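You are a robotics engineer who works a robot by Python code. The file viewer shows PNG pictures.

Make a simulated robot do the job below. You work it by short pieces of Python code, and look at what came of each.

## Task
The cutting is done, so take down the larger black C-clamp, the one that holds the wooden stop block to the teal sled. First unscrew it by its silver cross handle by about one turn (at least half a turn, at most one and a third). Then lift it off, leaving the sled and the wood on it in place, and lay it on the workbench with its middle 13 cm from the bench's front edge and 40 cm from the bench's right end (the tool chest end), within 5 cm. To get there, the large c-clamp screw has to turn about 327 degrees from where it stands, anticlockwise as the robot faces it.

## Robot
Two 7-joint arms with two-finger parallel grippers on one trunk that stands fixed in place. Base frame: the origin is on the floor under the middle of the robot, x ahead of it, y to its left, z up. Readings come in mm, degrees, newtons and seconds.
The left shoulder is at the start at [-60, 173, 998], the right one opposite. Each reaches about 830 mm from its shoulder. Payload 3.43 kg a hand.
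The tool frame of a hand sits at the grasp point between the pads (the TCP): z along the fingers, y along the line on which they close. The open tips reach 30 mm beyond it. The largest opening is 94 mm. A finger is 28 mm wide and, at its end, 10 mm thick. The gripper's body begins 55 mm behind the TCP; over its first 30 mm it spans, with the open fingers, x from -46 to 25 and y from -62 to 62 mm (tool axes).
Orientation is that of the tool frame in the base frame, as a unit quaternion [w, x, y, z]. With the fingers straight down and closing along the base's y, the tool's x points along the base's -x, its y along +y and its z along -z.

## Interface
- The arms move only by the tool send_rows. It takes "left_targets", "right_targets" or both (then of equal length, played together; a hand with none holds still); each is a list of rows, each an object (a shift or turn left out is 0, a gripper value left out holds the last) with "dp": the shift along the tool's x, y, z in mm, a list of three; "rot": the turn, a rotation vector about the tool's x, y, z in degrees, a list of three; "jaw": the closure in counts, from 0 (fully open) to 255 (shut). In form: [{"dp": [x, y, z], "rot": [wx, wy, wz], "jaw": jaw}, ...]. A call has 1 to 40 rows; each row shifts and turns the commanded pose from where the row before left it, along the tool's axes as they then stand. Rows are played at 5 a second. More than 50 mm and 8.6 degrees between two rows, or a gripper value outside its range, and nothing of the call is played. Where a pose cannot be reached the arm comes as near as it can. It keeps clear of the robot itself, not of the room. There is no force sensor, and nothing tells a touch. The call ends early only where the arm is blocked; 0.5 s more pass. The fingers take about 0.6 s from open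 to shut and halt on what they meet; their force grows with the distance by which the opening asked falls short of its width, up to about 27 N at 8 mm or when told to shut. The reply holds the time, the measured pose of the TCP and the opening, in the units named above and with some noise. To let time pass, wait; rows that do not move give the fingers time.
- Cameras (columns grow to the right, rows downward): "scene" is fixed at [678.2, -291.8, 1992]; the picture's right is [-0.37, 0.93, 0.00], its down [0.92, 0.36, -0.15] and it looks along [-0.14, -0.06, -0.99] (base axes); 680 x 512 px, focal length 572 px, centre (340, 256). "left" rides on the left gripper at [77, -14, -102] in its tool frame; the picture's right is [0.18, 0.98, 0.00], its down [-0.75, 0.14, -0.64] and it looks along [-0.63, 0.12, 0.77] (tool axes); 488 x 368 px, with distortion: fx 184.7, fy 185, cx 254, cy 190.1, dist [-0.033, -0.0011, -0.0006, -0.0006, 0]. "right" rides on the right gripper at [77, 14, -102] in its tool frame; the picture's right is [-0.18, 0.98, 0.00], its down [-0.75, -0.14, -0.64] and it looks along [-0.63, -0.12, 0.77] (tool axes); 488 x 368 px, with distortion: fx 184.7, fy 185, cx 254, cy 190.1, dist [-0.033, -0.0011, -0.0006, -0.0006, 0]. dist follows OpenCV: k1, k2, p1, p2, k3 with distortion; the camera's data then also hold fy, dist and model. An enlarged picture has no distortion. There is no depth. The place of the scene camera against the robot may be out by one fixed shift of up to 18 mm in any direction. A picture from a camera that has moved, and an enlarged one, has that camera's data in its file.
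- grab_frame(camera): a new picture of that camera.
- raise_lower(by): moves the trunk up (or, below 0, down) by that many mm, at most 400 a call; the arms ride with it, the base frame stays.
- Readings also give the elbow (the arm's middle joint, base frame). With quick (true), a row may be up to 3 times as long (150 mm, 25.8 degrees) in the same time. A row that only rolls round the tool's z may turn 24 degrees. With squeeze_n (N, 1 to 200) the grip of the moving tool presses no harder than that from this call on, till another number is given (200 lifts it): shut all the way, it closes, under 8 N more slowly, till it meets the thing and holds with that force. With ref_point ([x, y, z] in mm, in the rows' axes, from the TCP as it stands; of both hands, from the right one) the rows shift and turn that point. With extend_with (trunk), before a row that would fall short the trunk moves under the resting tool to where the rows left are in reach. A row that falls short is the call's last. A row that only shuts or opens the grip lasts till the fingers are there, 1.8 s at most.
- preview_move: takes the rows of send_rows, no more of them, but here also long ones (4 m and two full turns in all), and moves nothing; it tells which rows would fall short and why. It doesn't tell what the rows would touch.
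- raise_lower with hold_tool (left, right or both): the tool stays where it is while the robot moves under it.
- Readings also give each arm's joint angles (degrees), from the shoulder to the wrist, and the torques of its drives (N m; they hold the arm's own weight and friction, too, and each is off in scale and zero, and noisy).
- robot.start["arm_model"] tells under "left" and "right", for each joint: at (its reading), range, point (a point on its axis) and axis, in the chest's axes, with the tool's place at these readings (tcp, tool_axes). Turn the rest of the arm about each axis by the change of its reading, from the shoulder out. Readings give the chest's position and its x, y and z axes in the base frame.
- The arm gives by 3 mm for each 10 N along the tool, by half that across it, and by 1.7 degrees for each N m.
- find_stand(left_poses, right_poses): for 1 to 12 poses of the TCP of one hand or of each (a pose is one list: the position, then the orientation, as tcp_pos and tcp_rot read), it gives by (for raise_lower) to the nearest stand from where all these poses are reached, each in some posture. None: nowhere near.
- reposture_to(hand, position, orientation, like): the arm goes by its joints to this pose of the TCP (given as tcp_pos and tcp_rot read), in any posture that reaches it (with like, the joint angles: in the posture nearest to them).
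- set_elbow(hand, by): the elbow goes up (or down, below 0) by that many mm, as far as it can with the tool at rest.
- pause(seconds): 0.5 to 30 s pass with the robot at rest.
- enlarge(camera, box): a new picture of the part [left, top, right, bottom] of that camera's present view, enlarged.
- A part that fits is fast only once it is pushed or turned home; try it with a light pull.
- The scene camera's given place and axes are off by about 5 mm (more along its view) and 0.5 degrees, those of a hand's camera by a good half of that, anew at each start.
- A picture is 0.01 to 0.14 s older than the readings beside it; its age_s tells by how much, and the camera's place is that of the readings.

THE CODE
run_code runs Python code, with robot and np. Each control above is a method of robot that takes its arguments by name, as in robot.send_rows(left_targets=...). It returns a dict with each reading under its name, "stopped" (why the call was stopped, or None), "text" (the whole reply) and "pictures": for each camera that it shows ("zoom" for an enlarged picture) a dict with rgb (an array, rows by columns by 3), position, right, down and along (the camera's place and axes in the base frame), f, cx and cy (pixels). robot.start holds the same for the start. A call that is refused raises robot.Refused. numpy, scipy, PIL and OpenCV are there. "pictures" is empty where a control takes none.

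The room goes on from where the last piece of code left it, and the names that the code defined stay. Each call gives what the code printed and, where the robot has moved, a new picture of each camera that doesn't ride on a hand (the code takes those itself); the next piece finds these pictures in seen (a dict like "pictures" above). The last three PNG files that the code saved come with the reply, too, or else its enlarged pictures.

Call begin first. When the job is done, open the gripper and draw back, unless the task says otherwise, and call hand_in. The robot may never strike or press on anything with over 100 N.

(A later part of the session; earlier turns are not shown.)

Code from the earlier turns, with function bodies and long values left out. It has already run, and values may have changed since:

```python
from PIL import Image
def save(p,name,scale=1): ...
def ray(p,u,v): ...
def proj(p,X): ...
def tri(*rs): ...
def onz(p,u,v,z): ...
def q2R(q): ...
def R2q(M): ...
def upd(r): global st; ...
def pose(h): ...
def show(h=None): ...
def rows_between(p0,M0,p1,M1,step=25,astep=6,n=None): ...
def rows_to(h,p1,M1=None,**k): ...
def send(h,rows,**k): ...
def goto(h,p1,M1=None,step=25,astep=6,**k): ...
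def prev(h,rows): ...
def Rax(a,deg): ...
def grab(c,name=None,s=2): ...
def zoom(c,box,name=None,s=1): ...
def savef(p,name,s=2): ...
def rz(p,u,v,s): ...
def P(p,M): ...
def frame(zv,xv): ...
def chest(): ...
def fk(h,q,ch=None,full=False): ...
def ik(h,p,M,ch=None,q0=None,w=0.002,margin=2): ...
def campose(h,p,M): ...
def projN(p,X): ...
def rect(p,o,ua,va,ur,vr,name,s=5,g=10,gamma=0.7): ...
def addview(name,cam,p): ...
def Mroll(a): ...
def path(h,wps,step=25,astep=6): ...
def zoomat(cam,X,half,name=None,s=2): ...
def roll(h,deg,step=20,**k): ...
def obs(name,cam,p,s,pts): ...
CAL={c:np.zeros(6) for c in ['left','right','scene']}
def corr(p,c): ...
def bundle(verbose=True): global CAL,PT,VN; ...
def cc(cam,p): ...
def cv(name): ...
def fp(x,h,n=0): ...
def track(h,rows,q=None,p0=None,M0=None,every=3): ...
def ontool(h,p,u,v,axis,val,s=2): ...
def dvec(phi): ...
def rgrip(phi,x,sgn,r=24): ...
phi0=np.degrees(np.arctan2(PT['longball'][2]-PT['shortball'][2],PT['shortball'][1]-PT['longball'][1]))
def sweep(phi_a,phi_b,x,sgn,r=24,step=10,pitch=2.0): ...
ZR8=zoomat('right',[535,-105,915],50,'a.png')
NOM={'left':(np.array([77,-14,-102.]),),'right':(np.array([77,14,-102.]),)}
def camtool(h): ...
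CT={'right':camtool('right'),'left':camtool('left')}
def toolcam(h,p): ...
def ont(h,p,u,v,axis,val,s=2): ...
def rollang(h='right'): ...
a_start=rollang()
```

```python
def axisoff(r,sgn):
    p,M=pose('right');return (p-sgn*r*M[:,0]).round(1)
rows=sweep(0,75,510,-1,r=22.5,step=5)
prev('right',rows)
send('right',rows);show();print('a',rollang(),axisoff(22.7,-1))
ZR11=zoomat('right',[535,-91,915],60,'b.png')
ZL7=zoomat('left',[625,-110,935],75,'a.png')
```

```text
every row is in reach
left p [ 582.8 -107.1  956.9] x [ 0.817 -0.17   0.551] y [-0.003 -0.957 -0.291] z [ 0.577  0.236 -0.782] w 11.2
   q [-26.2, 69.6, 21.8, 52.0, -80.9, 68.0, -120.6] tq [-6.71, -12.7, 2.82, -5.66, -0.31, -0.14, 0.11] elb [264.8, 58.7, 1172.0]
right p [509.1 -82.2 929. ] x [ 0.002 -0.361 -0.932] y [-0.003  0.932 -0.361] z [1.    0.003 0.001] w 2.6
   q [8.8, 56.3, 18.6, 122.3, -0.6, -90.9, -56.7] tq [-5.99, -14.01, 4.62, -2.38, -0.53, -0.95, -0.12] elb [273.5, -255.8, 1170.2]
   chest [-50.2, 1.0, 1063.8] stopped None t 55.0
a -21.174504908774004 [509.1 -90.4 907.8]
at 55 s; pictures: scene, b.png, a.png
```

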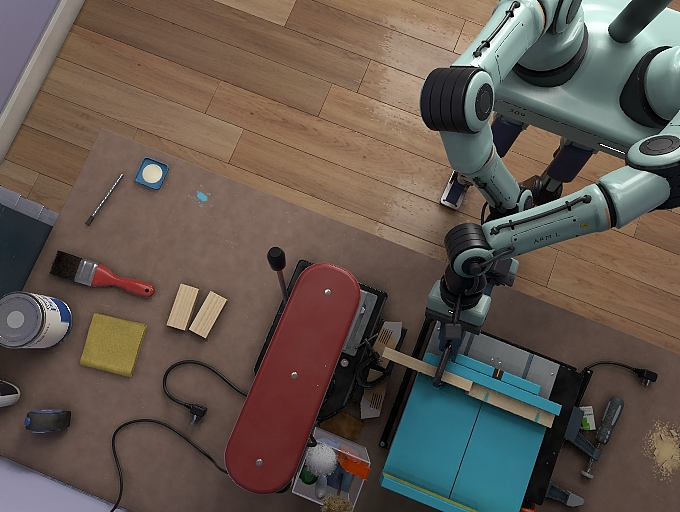

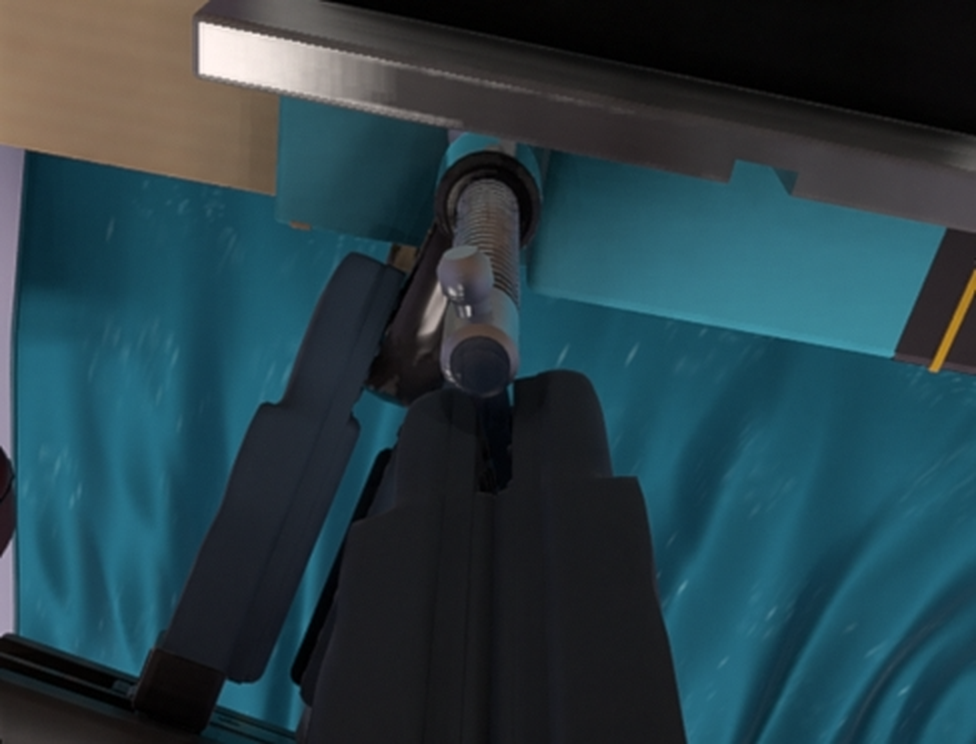

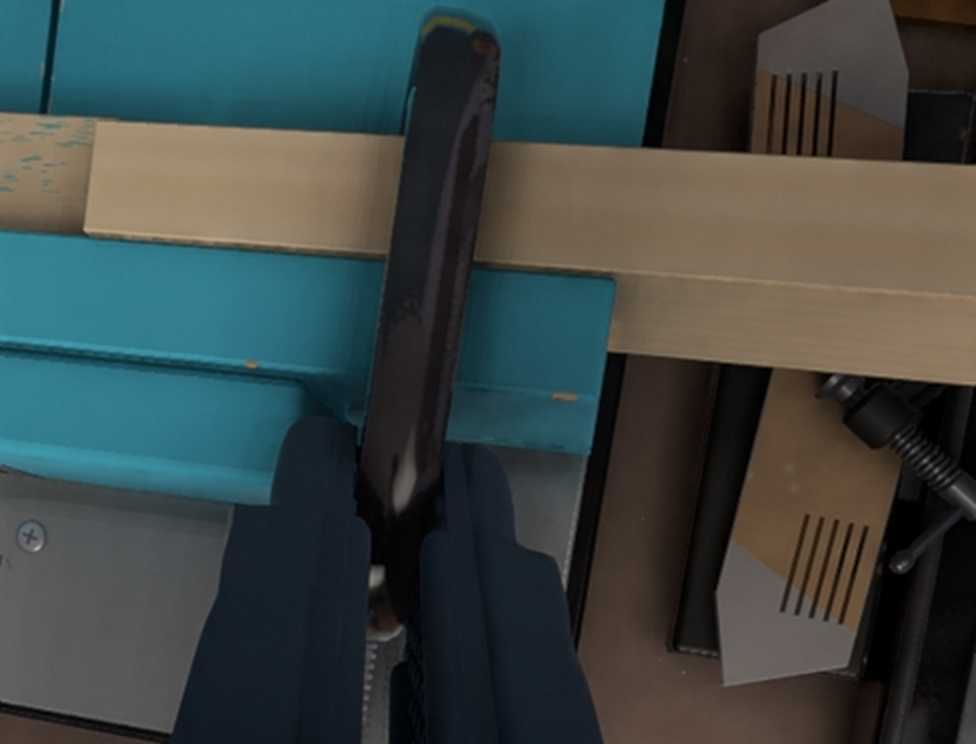

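```python
rows=sweep(0,72,510,-1,r=22.7,step=5)
r=prev('right',rows)
if 'every row' in r['text']:
    send('right',rows);show();print('a',rollang(),axisoff(22.7,-1))
    ZR12=zoomat('right',[535,-91,915],60,'b.png')
    ZL8=zoomat('left',[625,-110,935],75,'a.png')
```

```text
every row is in reach
left p [ 584.  -106.4  956. ] x [ 0.815 -0.17   0.554] y [ 0.    -0.956 -0.293] z [ 0.58   0.239 -0.779] w 11.2
   q [-26.3, 69.5, 21.7, 52.2, -81.1, 67.9, -120.2] tq [-6.72, -13.85, 2.59, -5.4, -0.57, -0.21, 0.12] elb [264.8, 58.7, 1172.0]
right p [508.6 -67.6 906.5] x [-0.    -0.999  0.054] y [ 0.002 -0.054 -0.999] z [1.    0.    0.002] w 2.6
   q [-11.6, 59.0, -2.7, 119.4, 8.9, -91.9, -111.1] tq [-6.13, -14.21, 1.84, -2.11, -0.36, -1.08, -0.12] elb [277.9, -166.4, 1187.7]
   chest [-49.9, 1.1, 1063.8] stopped None t 58.4
a -93.09321749770633 [508.6 -90.3 907.7]
at 58 s; pictures: scene, b.png, a.png
```

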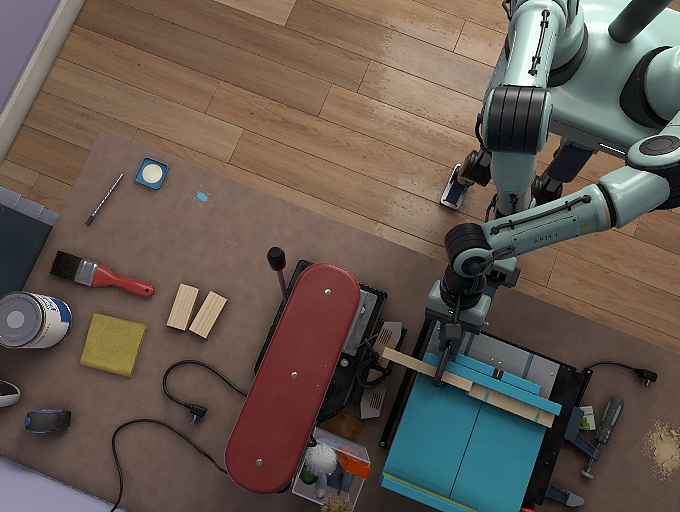

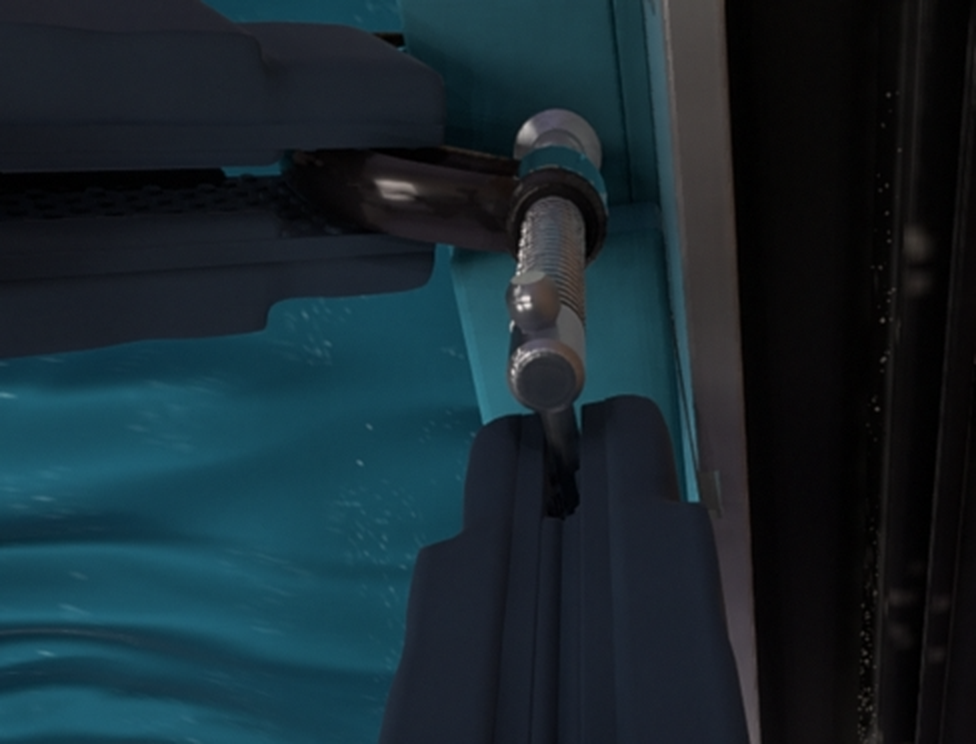

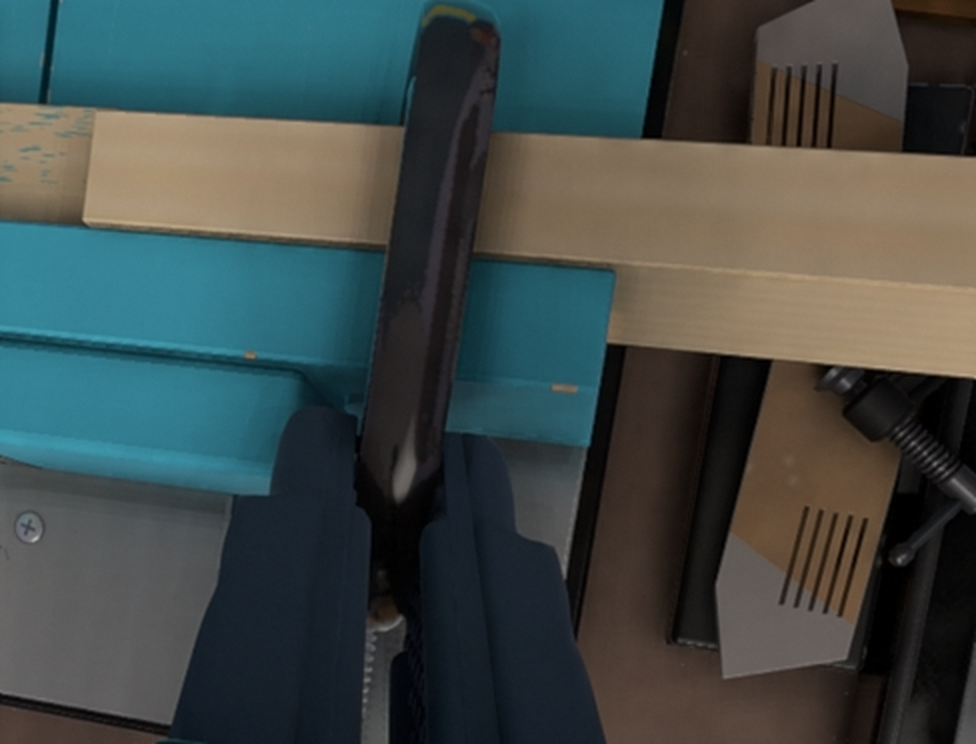

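```python
send('right',[{'jaw':200},{},{},{'dp':[0,0,-8]},{'dp':[0,0,-9]},{'dp':[0,0,-8]}]);show('right')
ZR13=zoomat('right',[535,-80,908],50,'a.png')
rows=[{'rot':[0,0,15]} for i in range(12)]
r=prev('right',rows)
if 'every row' in r['text']:
    send('right',rows);show();print('a',rollang())
    ZR14=zoomat('right',[535,-80,908],50,'b.png')
```

```text
right p [485.5 -68.9 907.5] x [-0.    -0.999  0.054] y [ 0.002 -0.054 -0.999] z [1.    0.    0.002] w 20.9
   q [-12.1, 58.6, -2.6, 124.3, 9.5, -96.3, -110.5] tq [-6.15, -13.76, 2.33, -1.39, -0.28, -1.25, -0.01] elb [278.2, -166.0, 1191.7]
   chest [-49.9, 1.0, 1063.8] stopped None t 60.3
every row is in reach
left p [ 583.9 -106.5  956. ] x [ 0.817 -0.169  0.551] y [-0.001 -0.956 -0.293] z [ 0.576  0.239 -0.782] w 11.2
   q [-26.2, 69.6, 21.7, 52.1, -80.9, 67.9, -120.4] tq [-6.23, -13.45, 2.64, -6.16, -0.72, -0.07, 0.08] elb [264.8, 58.7, 1172.0]
right p [485.6 -68.9 907.1] x [ 0.001  0.998 -0.059] y [0.003 0.059 0.998] z [ 1.    -0.001 -0.003] w 20.9
   q [36.7, 79.6, 49.0, 124.3, -19.9, -91.0, 16.0] tq [-5.09, -11.72, 7.43, 1.64, -1.18, -0.29, 0.0] elb [251.2, -346.0, 1015.5]
   chest [-49.7, 0.9, 1063.9] stopped None t 63.1
a 86.61876046385017
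at 63 s; pictures: scene, a.png, b.png
```

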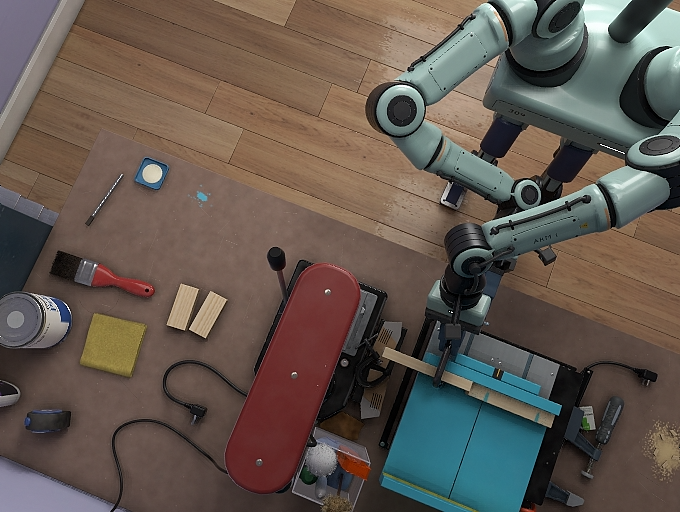

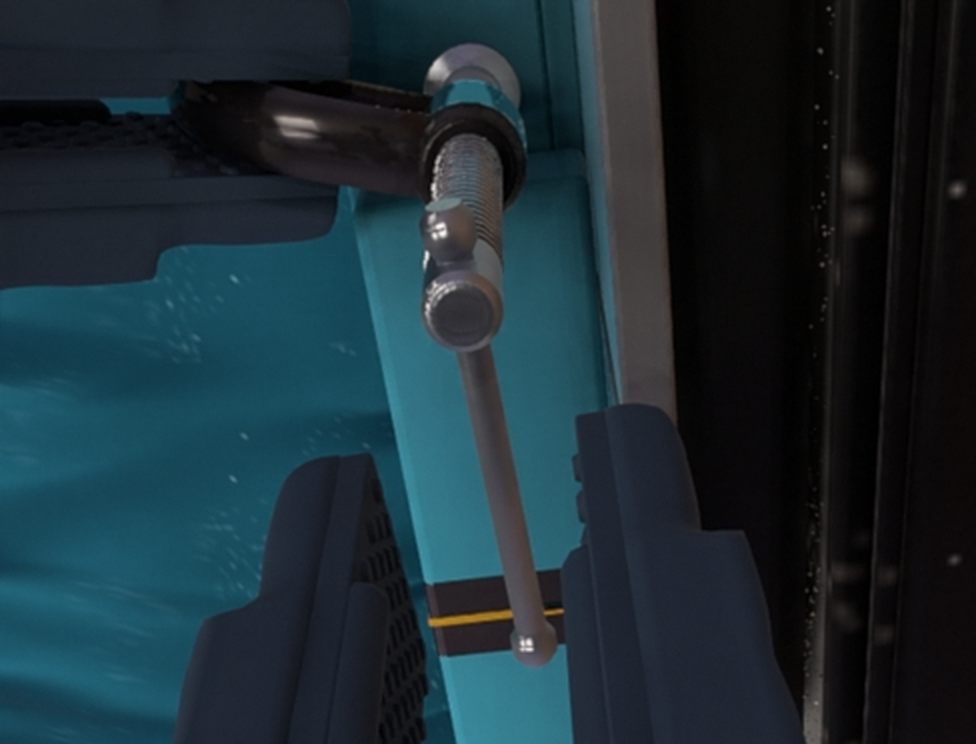

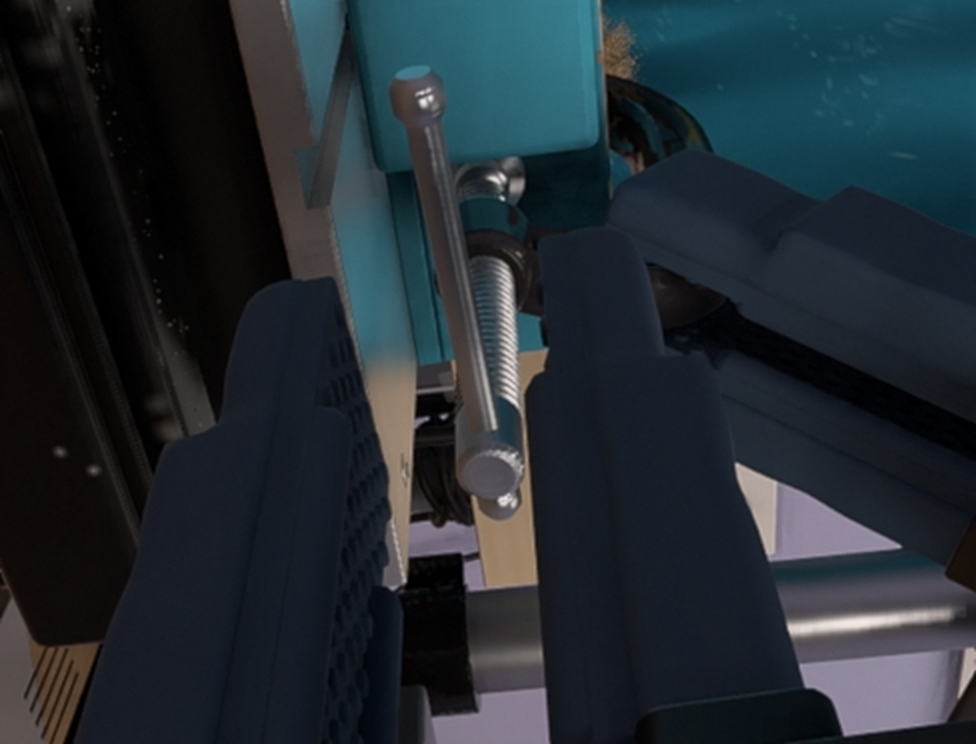

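```python
a13=cc('right',ZR13);a14=cc('right',ZR14)
H={}
for k,(u,v) in dict(long=((533,643),(417,97)),short=((449,231),(499,499)),boss=((462,313),(492,472))).items():
    H[k]=tri(rz(a13,*u,2),rz(a14,*v,2));print(k,H[k], ont('right',ZR14,*v,2,H[k][0][0]-485.5), ont('right',ZR13,*u,2,H[k][0][0]-485.5))
d=H['long'][0]-H['short'][0];print('phi',np.degrees(np.arctan2(d[2],-d[1]))%360)
send('right',[{'dp':[0,0,8]}]*3);show('right')
ZR15=zoomat('right',[535,-80,908],50,'a.png')
```

```text
long (array([529.5, -42.7, 905.8]), [0.5, 0.5]) [25.4 -0.2 44. ] [-25.  -0.  44.]
short (array([529.4, -98.1, 908.5]), [0.5, 0.5]) [-30.1  -0.5  43.9] [30.1  0.2 43.9]
boss (array([525.1, -90.5, 908.2]), [0.4, 0.4]) [-22.6  -0.3  39.6] [22.6  0.2 39.6]
phi 182.7901858609928
right p [509.4 -68.4 906.2] x [ 0.002  0.998 -0.058] y [0.002 0.058 0.998] z [ 1.    -0.002 -0.002] w 20.9
   q [35.6, 79.5, 49.8, 119.6, -18.8, -87.1, 17.0] tq [-5.71, -12.48, 7.56, 1.25, -1.02, -0.35, -0.04] elb [255.1, -339.2, 1019.7]
   chest [-49.7, 1.0, 1064.0] stopped None t 64.1
at 64 s; pictures: scene, a.png
```

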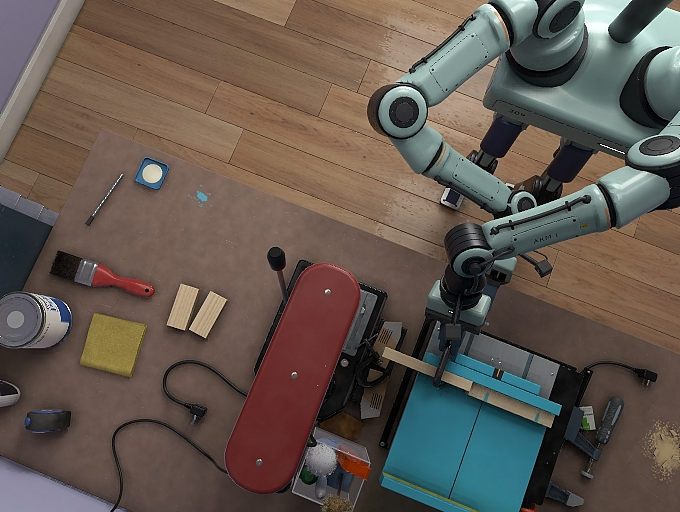

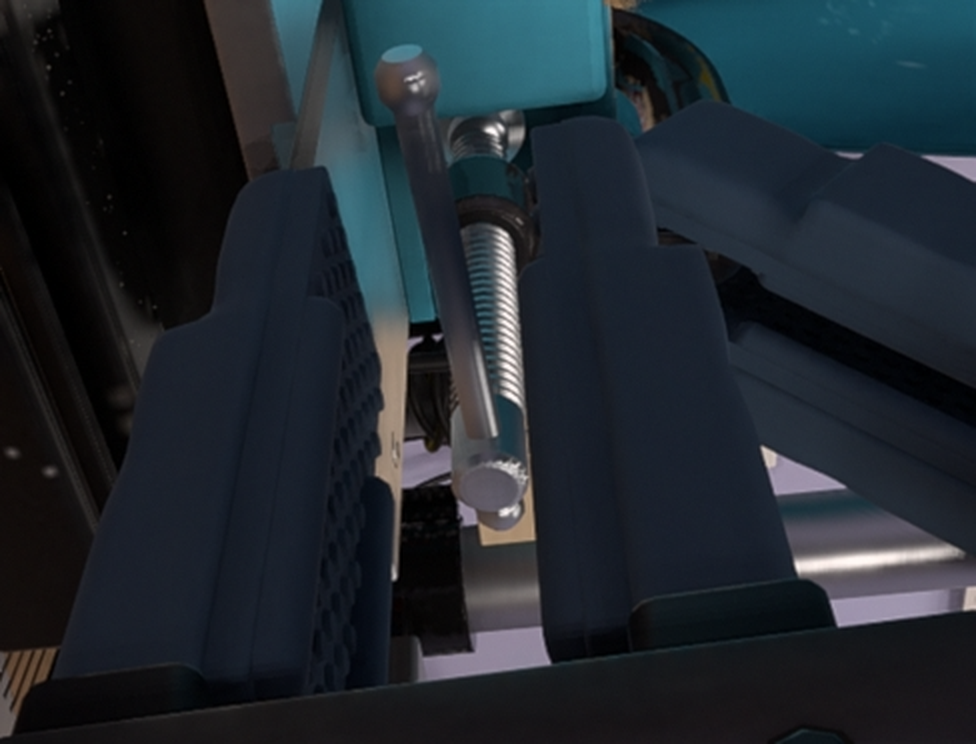

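```python
print(ont('right',ZR15,406,82,2,20.1),ont('right',ZR15,490,485,2,15.7))
rows=sweep(0,163,510,1,r=22.6,step=5)
r=prev('right',rows)
if 'every row' in r['text']:
    send('right',[{'jaw':228},{},{}]);send('right',[{'jaw':255},{},{}]);show('right')
    send('right',rows[:16]);show();print('a',rollang(),axisoff(22.6,1))
    ZR16=zoomat('right',[535,-91,900],60,'b.png')
    ZL9=zoomat('left',[625,-110,935],75,'a.png')
```

```text
[24.6 -0.2 20.1] [-23.6  -0.3  15.7]
every row is in reach
right p [509.2 -68.4 906.2] x [ 0.003  0.998 -0.057] y [0.003 0.057 0.998] z [ 1.    -0.003 -0.003] w 2.8
   q [35.6, 79.5, 49.8, 119.6, -18.8, -87.0, 17.0] tq [-5.5, -12.47, 7.42, 1.14, -1.0, -0.39, -0.09] elb [255.1, -339.2, 1019.7]
   chest [-49.8, 0.9, 1063.9] stopped None t 66.0
left p [ 583.8 -106.5  956. ] x [ 0.818 -0.169  0.549] y [-0.001 -0.956 -0.293] z [ 0.575  0.239 -0.783] w 11.2
   q [-26.2, 69.5, 21.8, 52.1, -80.8, 67.9, -120.6] tq [-6.02, -13.85, 2.7, -6.24, -0.91, 0.07, 0.03] elb [263.9, 59.5, 1169.9]
right p [508.9 -87.8 885.3] x [ 0.001  0.137 -0.991] y [-0.002  0.991  0.137] z [1.    0.001 0.002] w 2.8
   q [18.2, 65.6, 24.7, 118.8, -9.5, -92.3, -34.7] tq [-6.25, -14.44, 5.25, -0.57, -0.74, -0.67, -0.1] elb [279.0, -284.4, 1111.1]
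   chest [-49.9, 0.8, 1063.9] stopped None t 69.8
a 7.865344098216961 [508.9 -90.9 907.7]
at 70 s; pictures: scene, b.png, a.png
```

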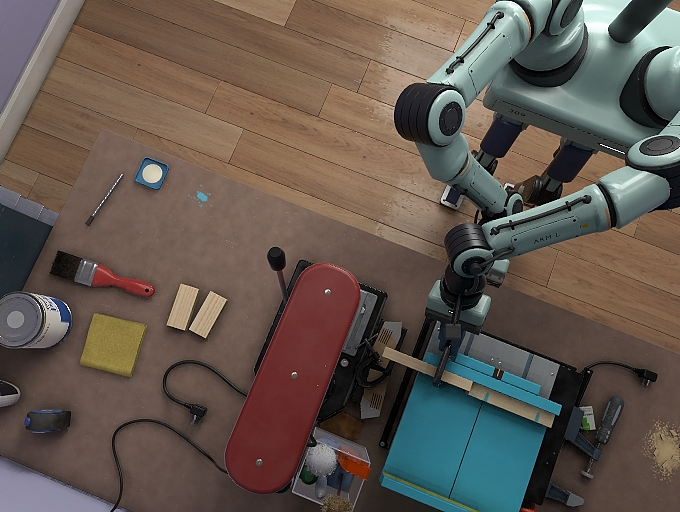

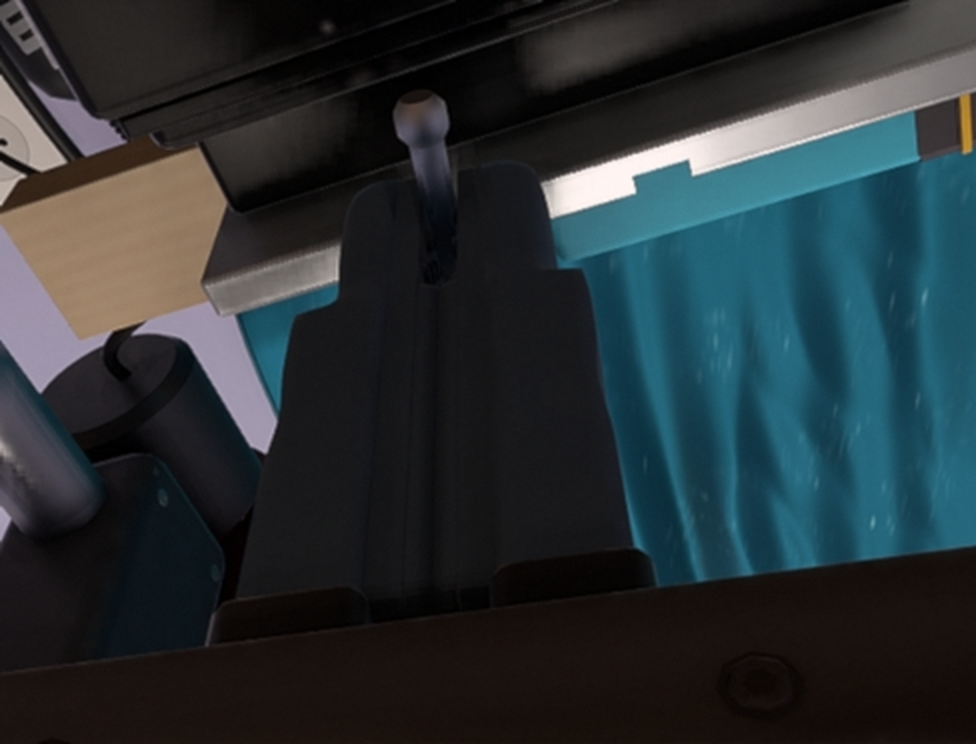

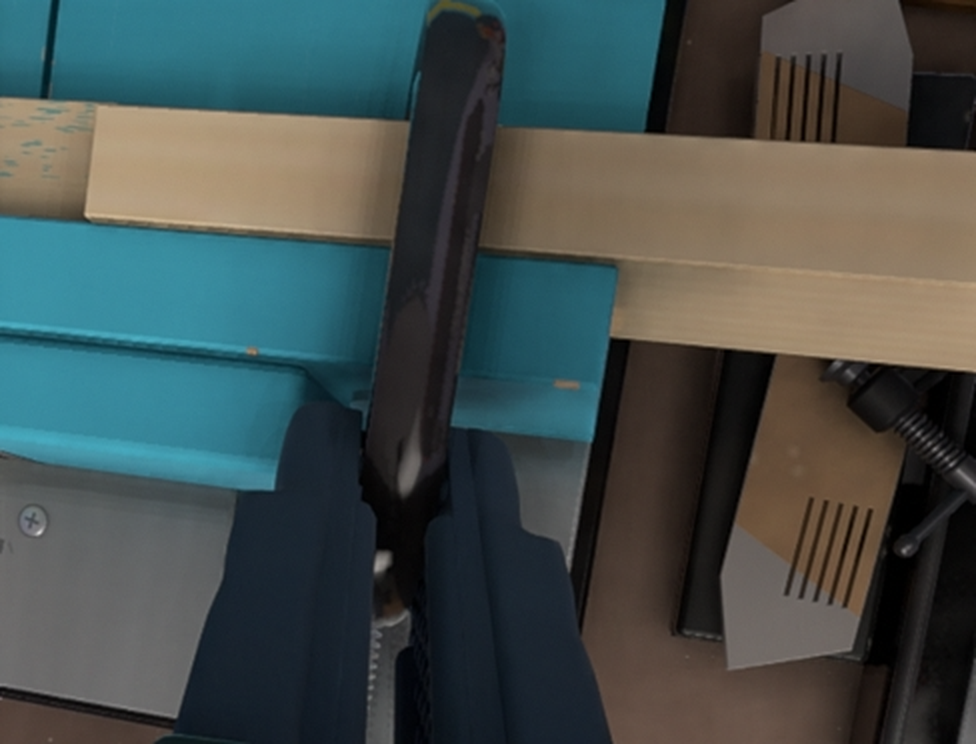

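```python
send('right',rows[16:]);show();print('a',rollang(),axisoff(22.6,1))
send('right',[{'jaw':200},{},{},{'dp':[0,0,-8]},{'dp':[0,0,-10]},{'dp':[0,0,-12]}]);show()
ZR17=zoomat('right',[535,-105,905],60,'b.png')
ZL10=zoomat('left',[625,-110,935],75,'a.png')
```

```text
left p [ 583.8 -106.7  956.1] x [ 0.818 -0.166  0.55 ] y [ 0.    -0.957 -0.29 ] z [ 0.575  0.238 -0.783] w 11.2
   q [-26.2, 69.6, 21.8, 52.2, -80.9, 67.9, -120.2] tq [-5.95, -14.04, 2.32, -5.62, -0.89, 0.09, 0.04] elb [264.3, 59.0, 1171.5]
right p [ 508.1 -112.6  902.5] x [ 0.002 -0.971 -0.24 ] y [-0.002  0.24  -0.971] z [ 1.     0.002 -0.002] w 2.8
   q [-3.0, 56.7, -1.4, 121.7, 0.9, -91.9, -95.1] tq [-5.66, -14.9, 2.38, -2.7, -0.47, -1.5, -0.11] elb [279.4, -210.9, 1183.4]
   chest [-49.2, -0.2, 1063.1] stopped None t 73.7
a -76.10506752305754 [508.1 -90.7 907.9]
left p [ 583.7 -106.6  955.8] x [ 0.818 -0.167  0.55 ] y [ 0.001 -0.956 -0.292] z [ 0.575  0.24  -0.783] w 11.2
   q [-26.2, 69.6, 21.8, 52.3, -80.9, 67.9, -120.3] tq [-5.81, -14.78, 2.5, -6.48, -1.12, 0.05, 0.1] elb [264.3, 59.0, 1171.5]
right p [ 478.6 -113.1  903.5] x [ 0.002 -0.971 -0.238] y [-0.     0.238 -0.971] z [1.    0.002 0.   ] w 20.8
   q [-3.3, 56.4, -1.6, 127.5, 1.1, -97.5, -94.9] tq [-5.42, -13.65, 2.33, -1.17, -0.37, -1.22, -0.05] elb [276.0, -208.3, 1185.1]
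   chest [-49.1, -0.2, 1063.1] stopped None t 75.7
at 76 s; pictures: scene, b.png, a.png
```

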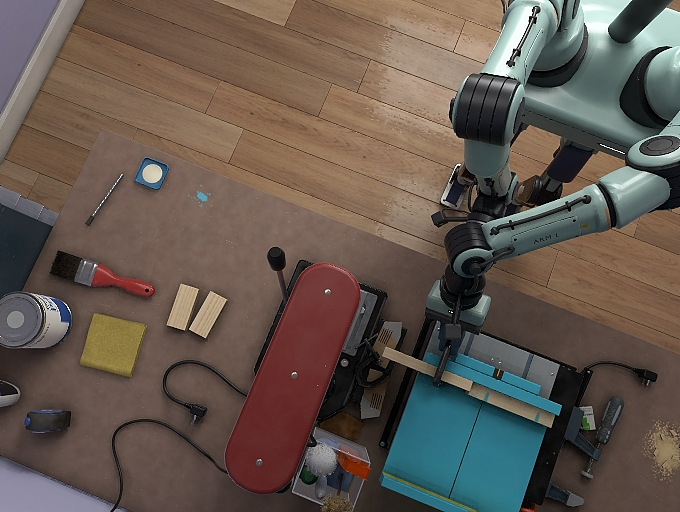

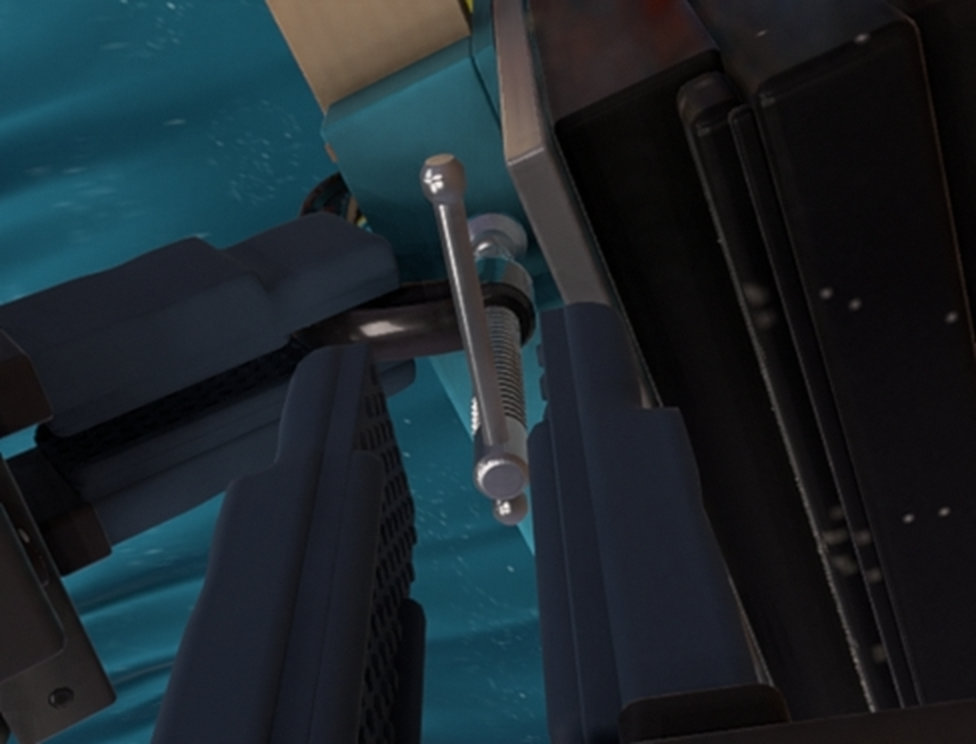

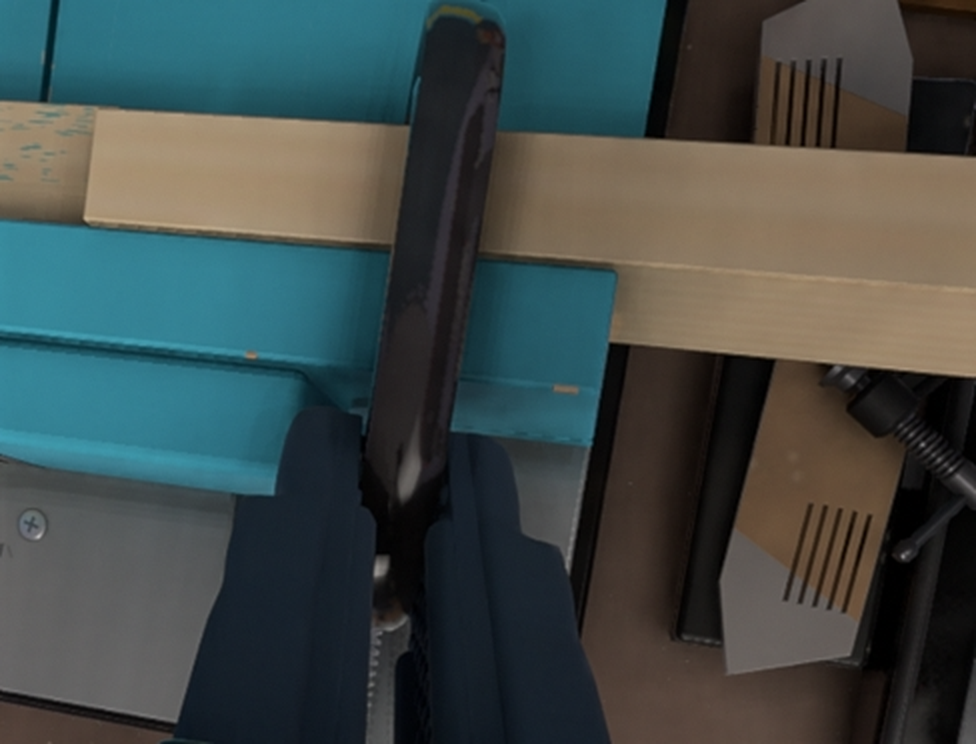

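```python
a17=cc('right',ZR17)
def onplane(p,u,v,axis,val,s=2):
    o,d=rz(p,u,v,s);return (o+d*(val-o[axis])/d[axis]).round(1)
lb=onplane(a17,441,178,0,528.8);sb=onplane(a17,510,509,0,528.8);d=lb-sb
print(lb,sb,onplane(a17,501,476,0,524.3),'phi',np.degrees(np.arctan2(d[2],-d[1]))%360, 'turned',np.degrees(np.arctan2(d[2],-d[1]))%360-phi0)
ZS2=zoom('scene',[400,295,513,395])
rect(cv('ZS1'),[0,0,912],[1,0,0],[0,1,0],[600,690],[-120,-70],'t.png',s=10,g=5,gamma=.6);i1=np.array(Image.open('t.png'))
rect(cc('scene',ZS2),[0,0,912],[1,0,0],[0,1,0],[600,690],[-120,-70],'t.png',s=10,g=5,gamma=.6);i2=np.array(Image.open('t.png'))
Image.fromarray(np.vstack([i1,i2])).save('a.png')
import os;os.remove('t.png')
```

```text
[ 528.8 -136.8  896.7] [528.8 -82.1 910. ] [524.3 -91.5 907.6] phi 346.33403862068224 turned 330.20470895017974
at 76 s; pictures: a.png
```

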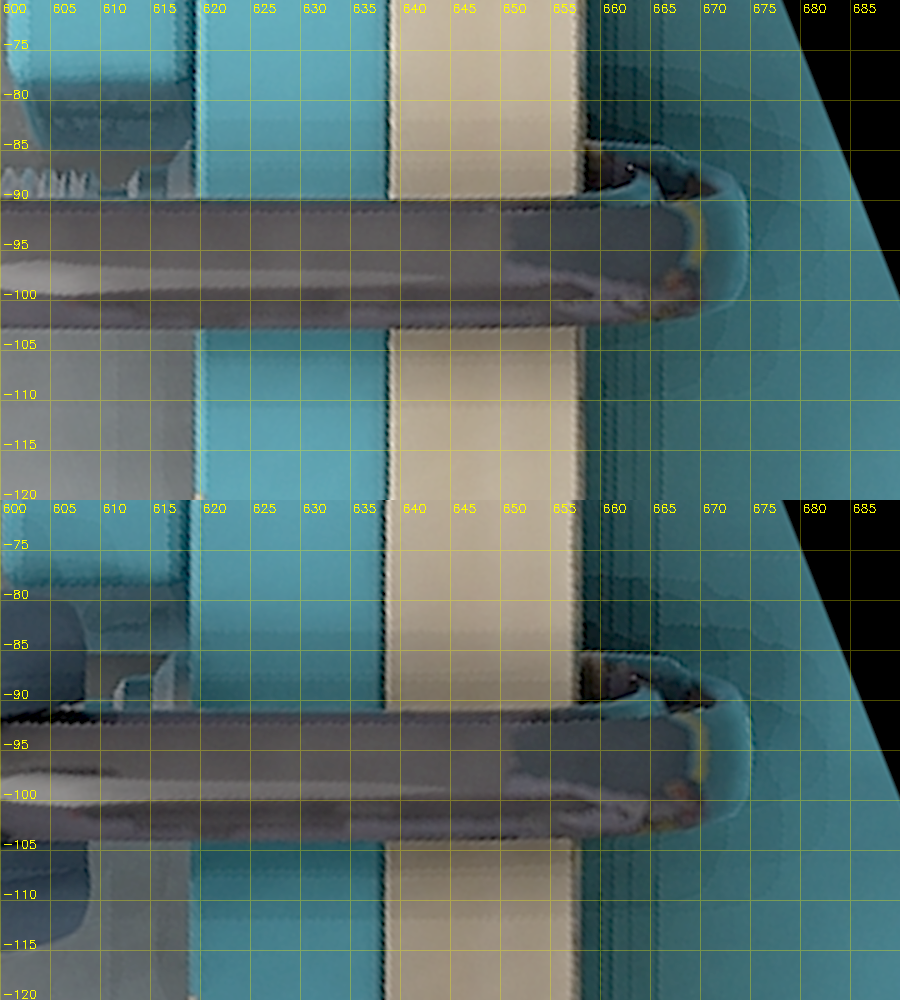

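```python
def wrows(h,d,n):
    M=pose(h)[1];return [{'dp':[float(v) for v in M.T@np.array(d,float)/n]} for i in range(n)]
def gapview(name,ref=None):
    Z=zoom('scene',[400,295,513,395])
    rect(cc('scene',Z),[0,0,925],[1,0,0],[0,1,0],[595,695],[-125,-70],name,s=9,g=5,gamma=.6);return Z
send('left',wrows('left',[0.4,0,3],3)+wrows('left',[0,0,7],5));show('left')
gapview('b.png')
ZL11=zoomat('left',[625,-110,935],75,'a.png')
```

```text
left p [ 582.3 -104.6  964.8] x [ 0.818 -0.167  0.55 ] y [ 0.001 -0.956 -0.292] z [ 0.575  0.24  -0.783] w 11.2
   q [-26.4, 68.9, 21.9, 52.0, -80.3, 68.5, -121.2] tq [-6.19, -14.92, 2.22, -6.91, -1.17, 0.0, -0.03] elb [263.3, 61.4, 1175.7]
   chest [-49.1, -0.2, 1063.1] stopped None t 77.5
at 78 s; pictures: scene, b.png, a.png
```

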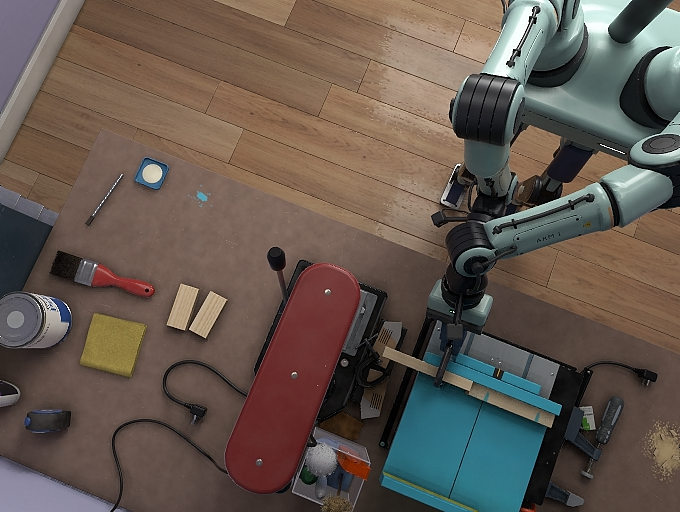

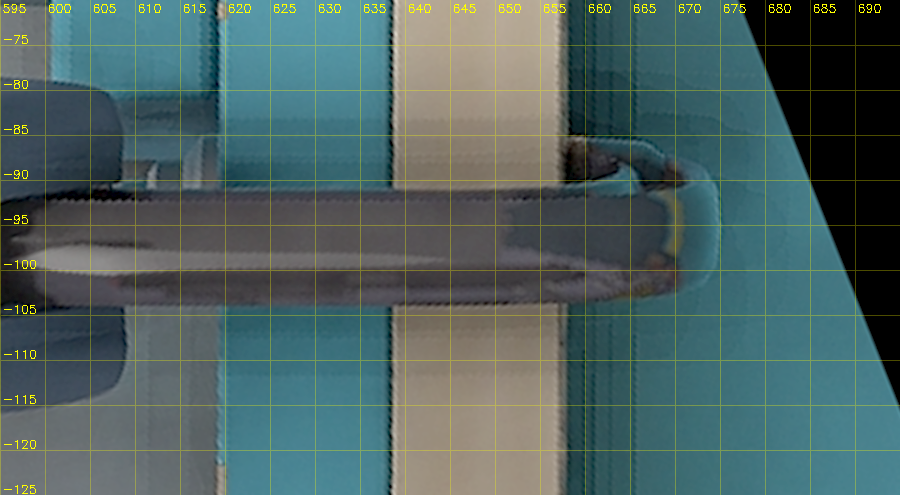

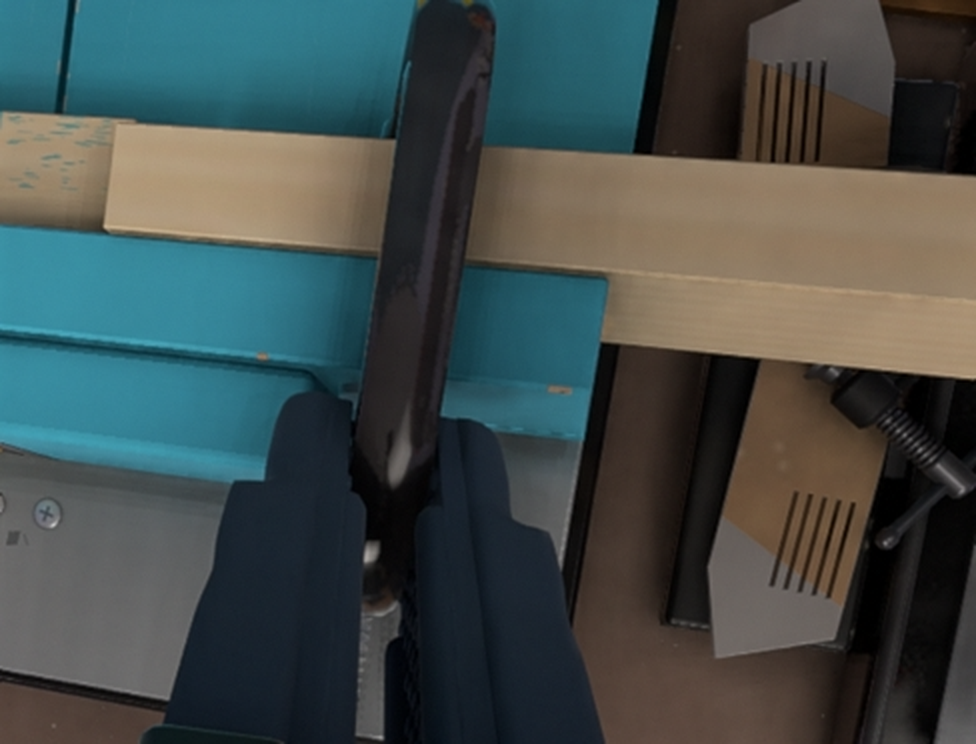

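```python
send('left',wrows('left',[0.5,0,3],2)+wrows('left',[0,0,9],5));show('left')
gapview('b.png')
ZL12=zoomat('left',[625,-110,935],75,'a.png')
```

```text
left p [ 583.2 -105.8  978.2] x [ 0.818 -0.167  0.55 ] y [ 0.001 -0.956 -0.292] z [ 0.575  0.24  -0.783] w 11.2
   q [-26.8, 68.2, 22.3, 50.7, -79.5, 69.6, -122.9] tq [-6.12, -14.31, 2.59, -6.96, -1.39, -0.22, 0.05] elb [261.5, 60.9, 1176.8]
   chest [-49.2, -0.2, 1063.1] stopped None t 79.3
at 79 s; pictures: scene, b.png, a.png
```

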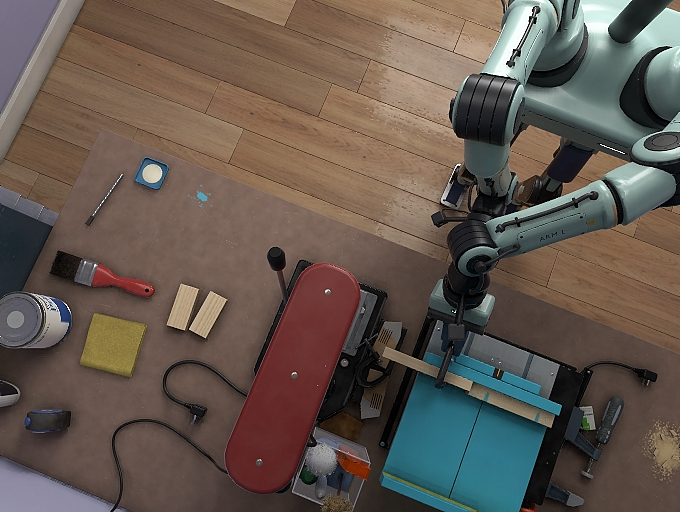

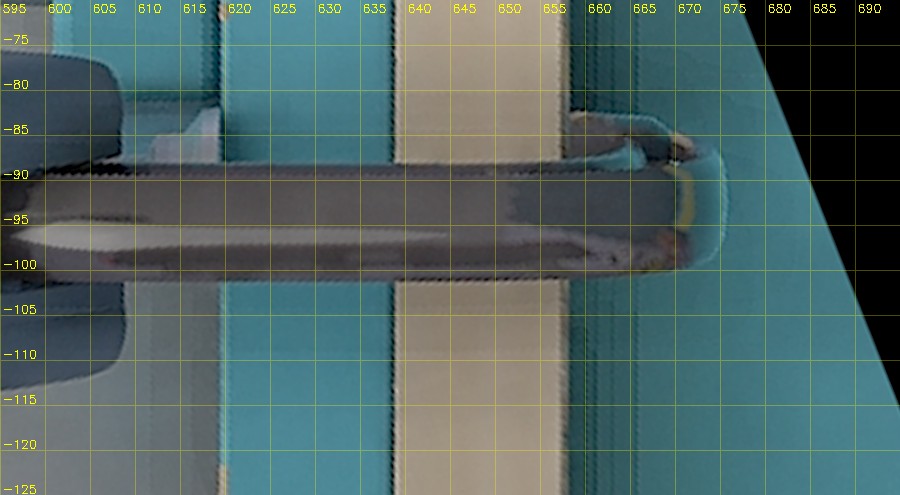

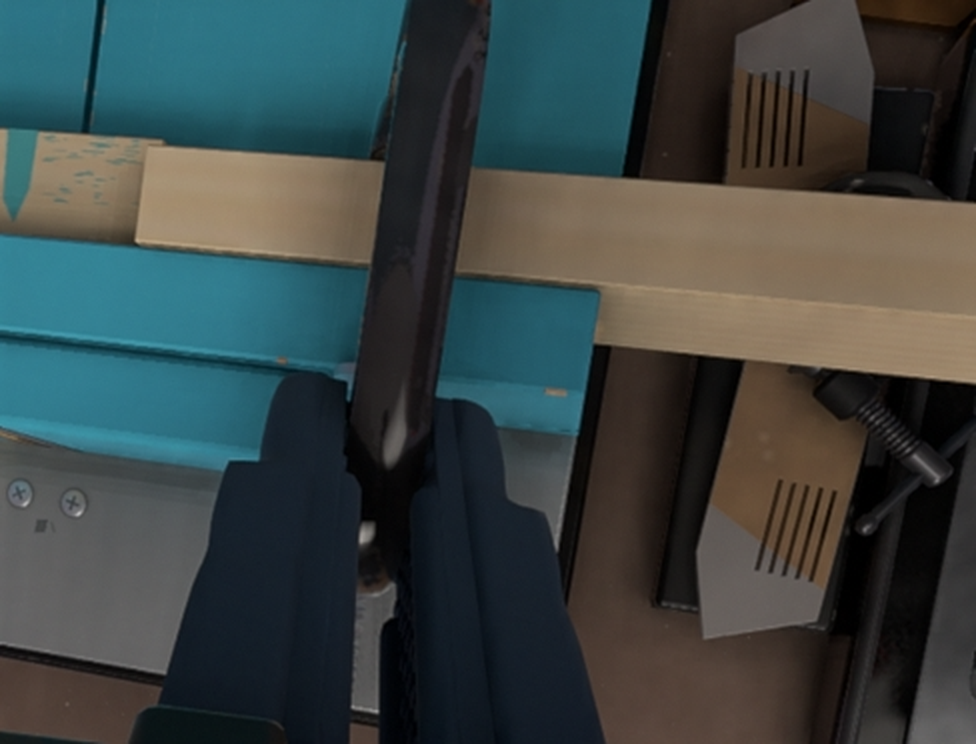

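```python
rows=wrows('left',[0.2,0,16],8)+wrows('left',[0,0,32],6)
r=prev('left',rows)
send('left',rows);show()
Snow=zoom('scene',[370,330,570,480],'b.png',1.4)
R18=grab('right','right.png')
```

```text
every row is in reach
left p [ 581.4 -107.  1026.7] x [ 0.818 -0.167  0.55 ] y [ 0.001 -0.956 -0.292] z [ 0.575  0.24  -0.783] w 11.2
   q [-28.8, 66.0, 23.1, 46.1, -77.0, 73.6, -128.3] tq [-5.76, -14.6, 2.14, -6.73, -1.16, -0.17, 0.01] elb [252.7, 54.7, 1195.4]
right p [ 478.7 -113.   903.3] x [ 0.002 -0.971 -0.238] y [-0.     0.238 -0.971] z [1.    0.002 0.   ] w 20.8
   q [-3.3, 56.5, -1.6, 127.5, 1.1, -97.5, -94.9] tq [-5.74, -14.03, 2.54, -1.28, -0.37, -1.14, -0.08] elb [276.0, -208.3, 1185.1]
   chest [-49.2, -0.2, 1063.1] stopped None t 82.4
at 82 s; pictures: scene, b.png, right.png
```

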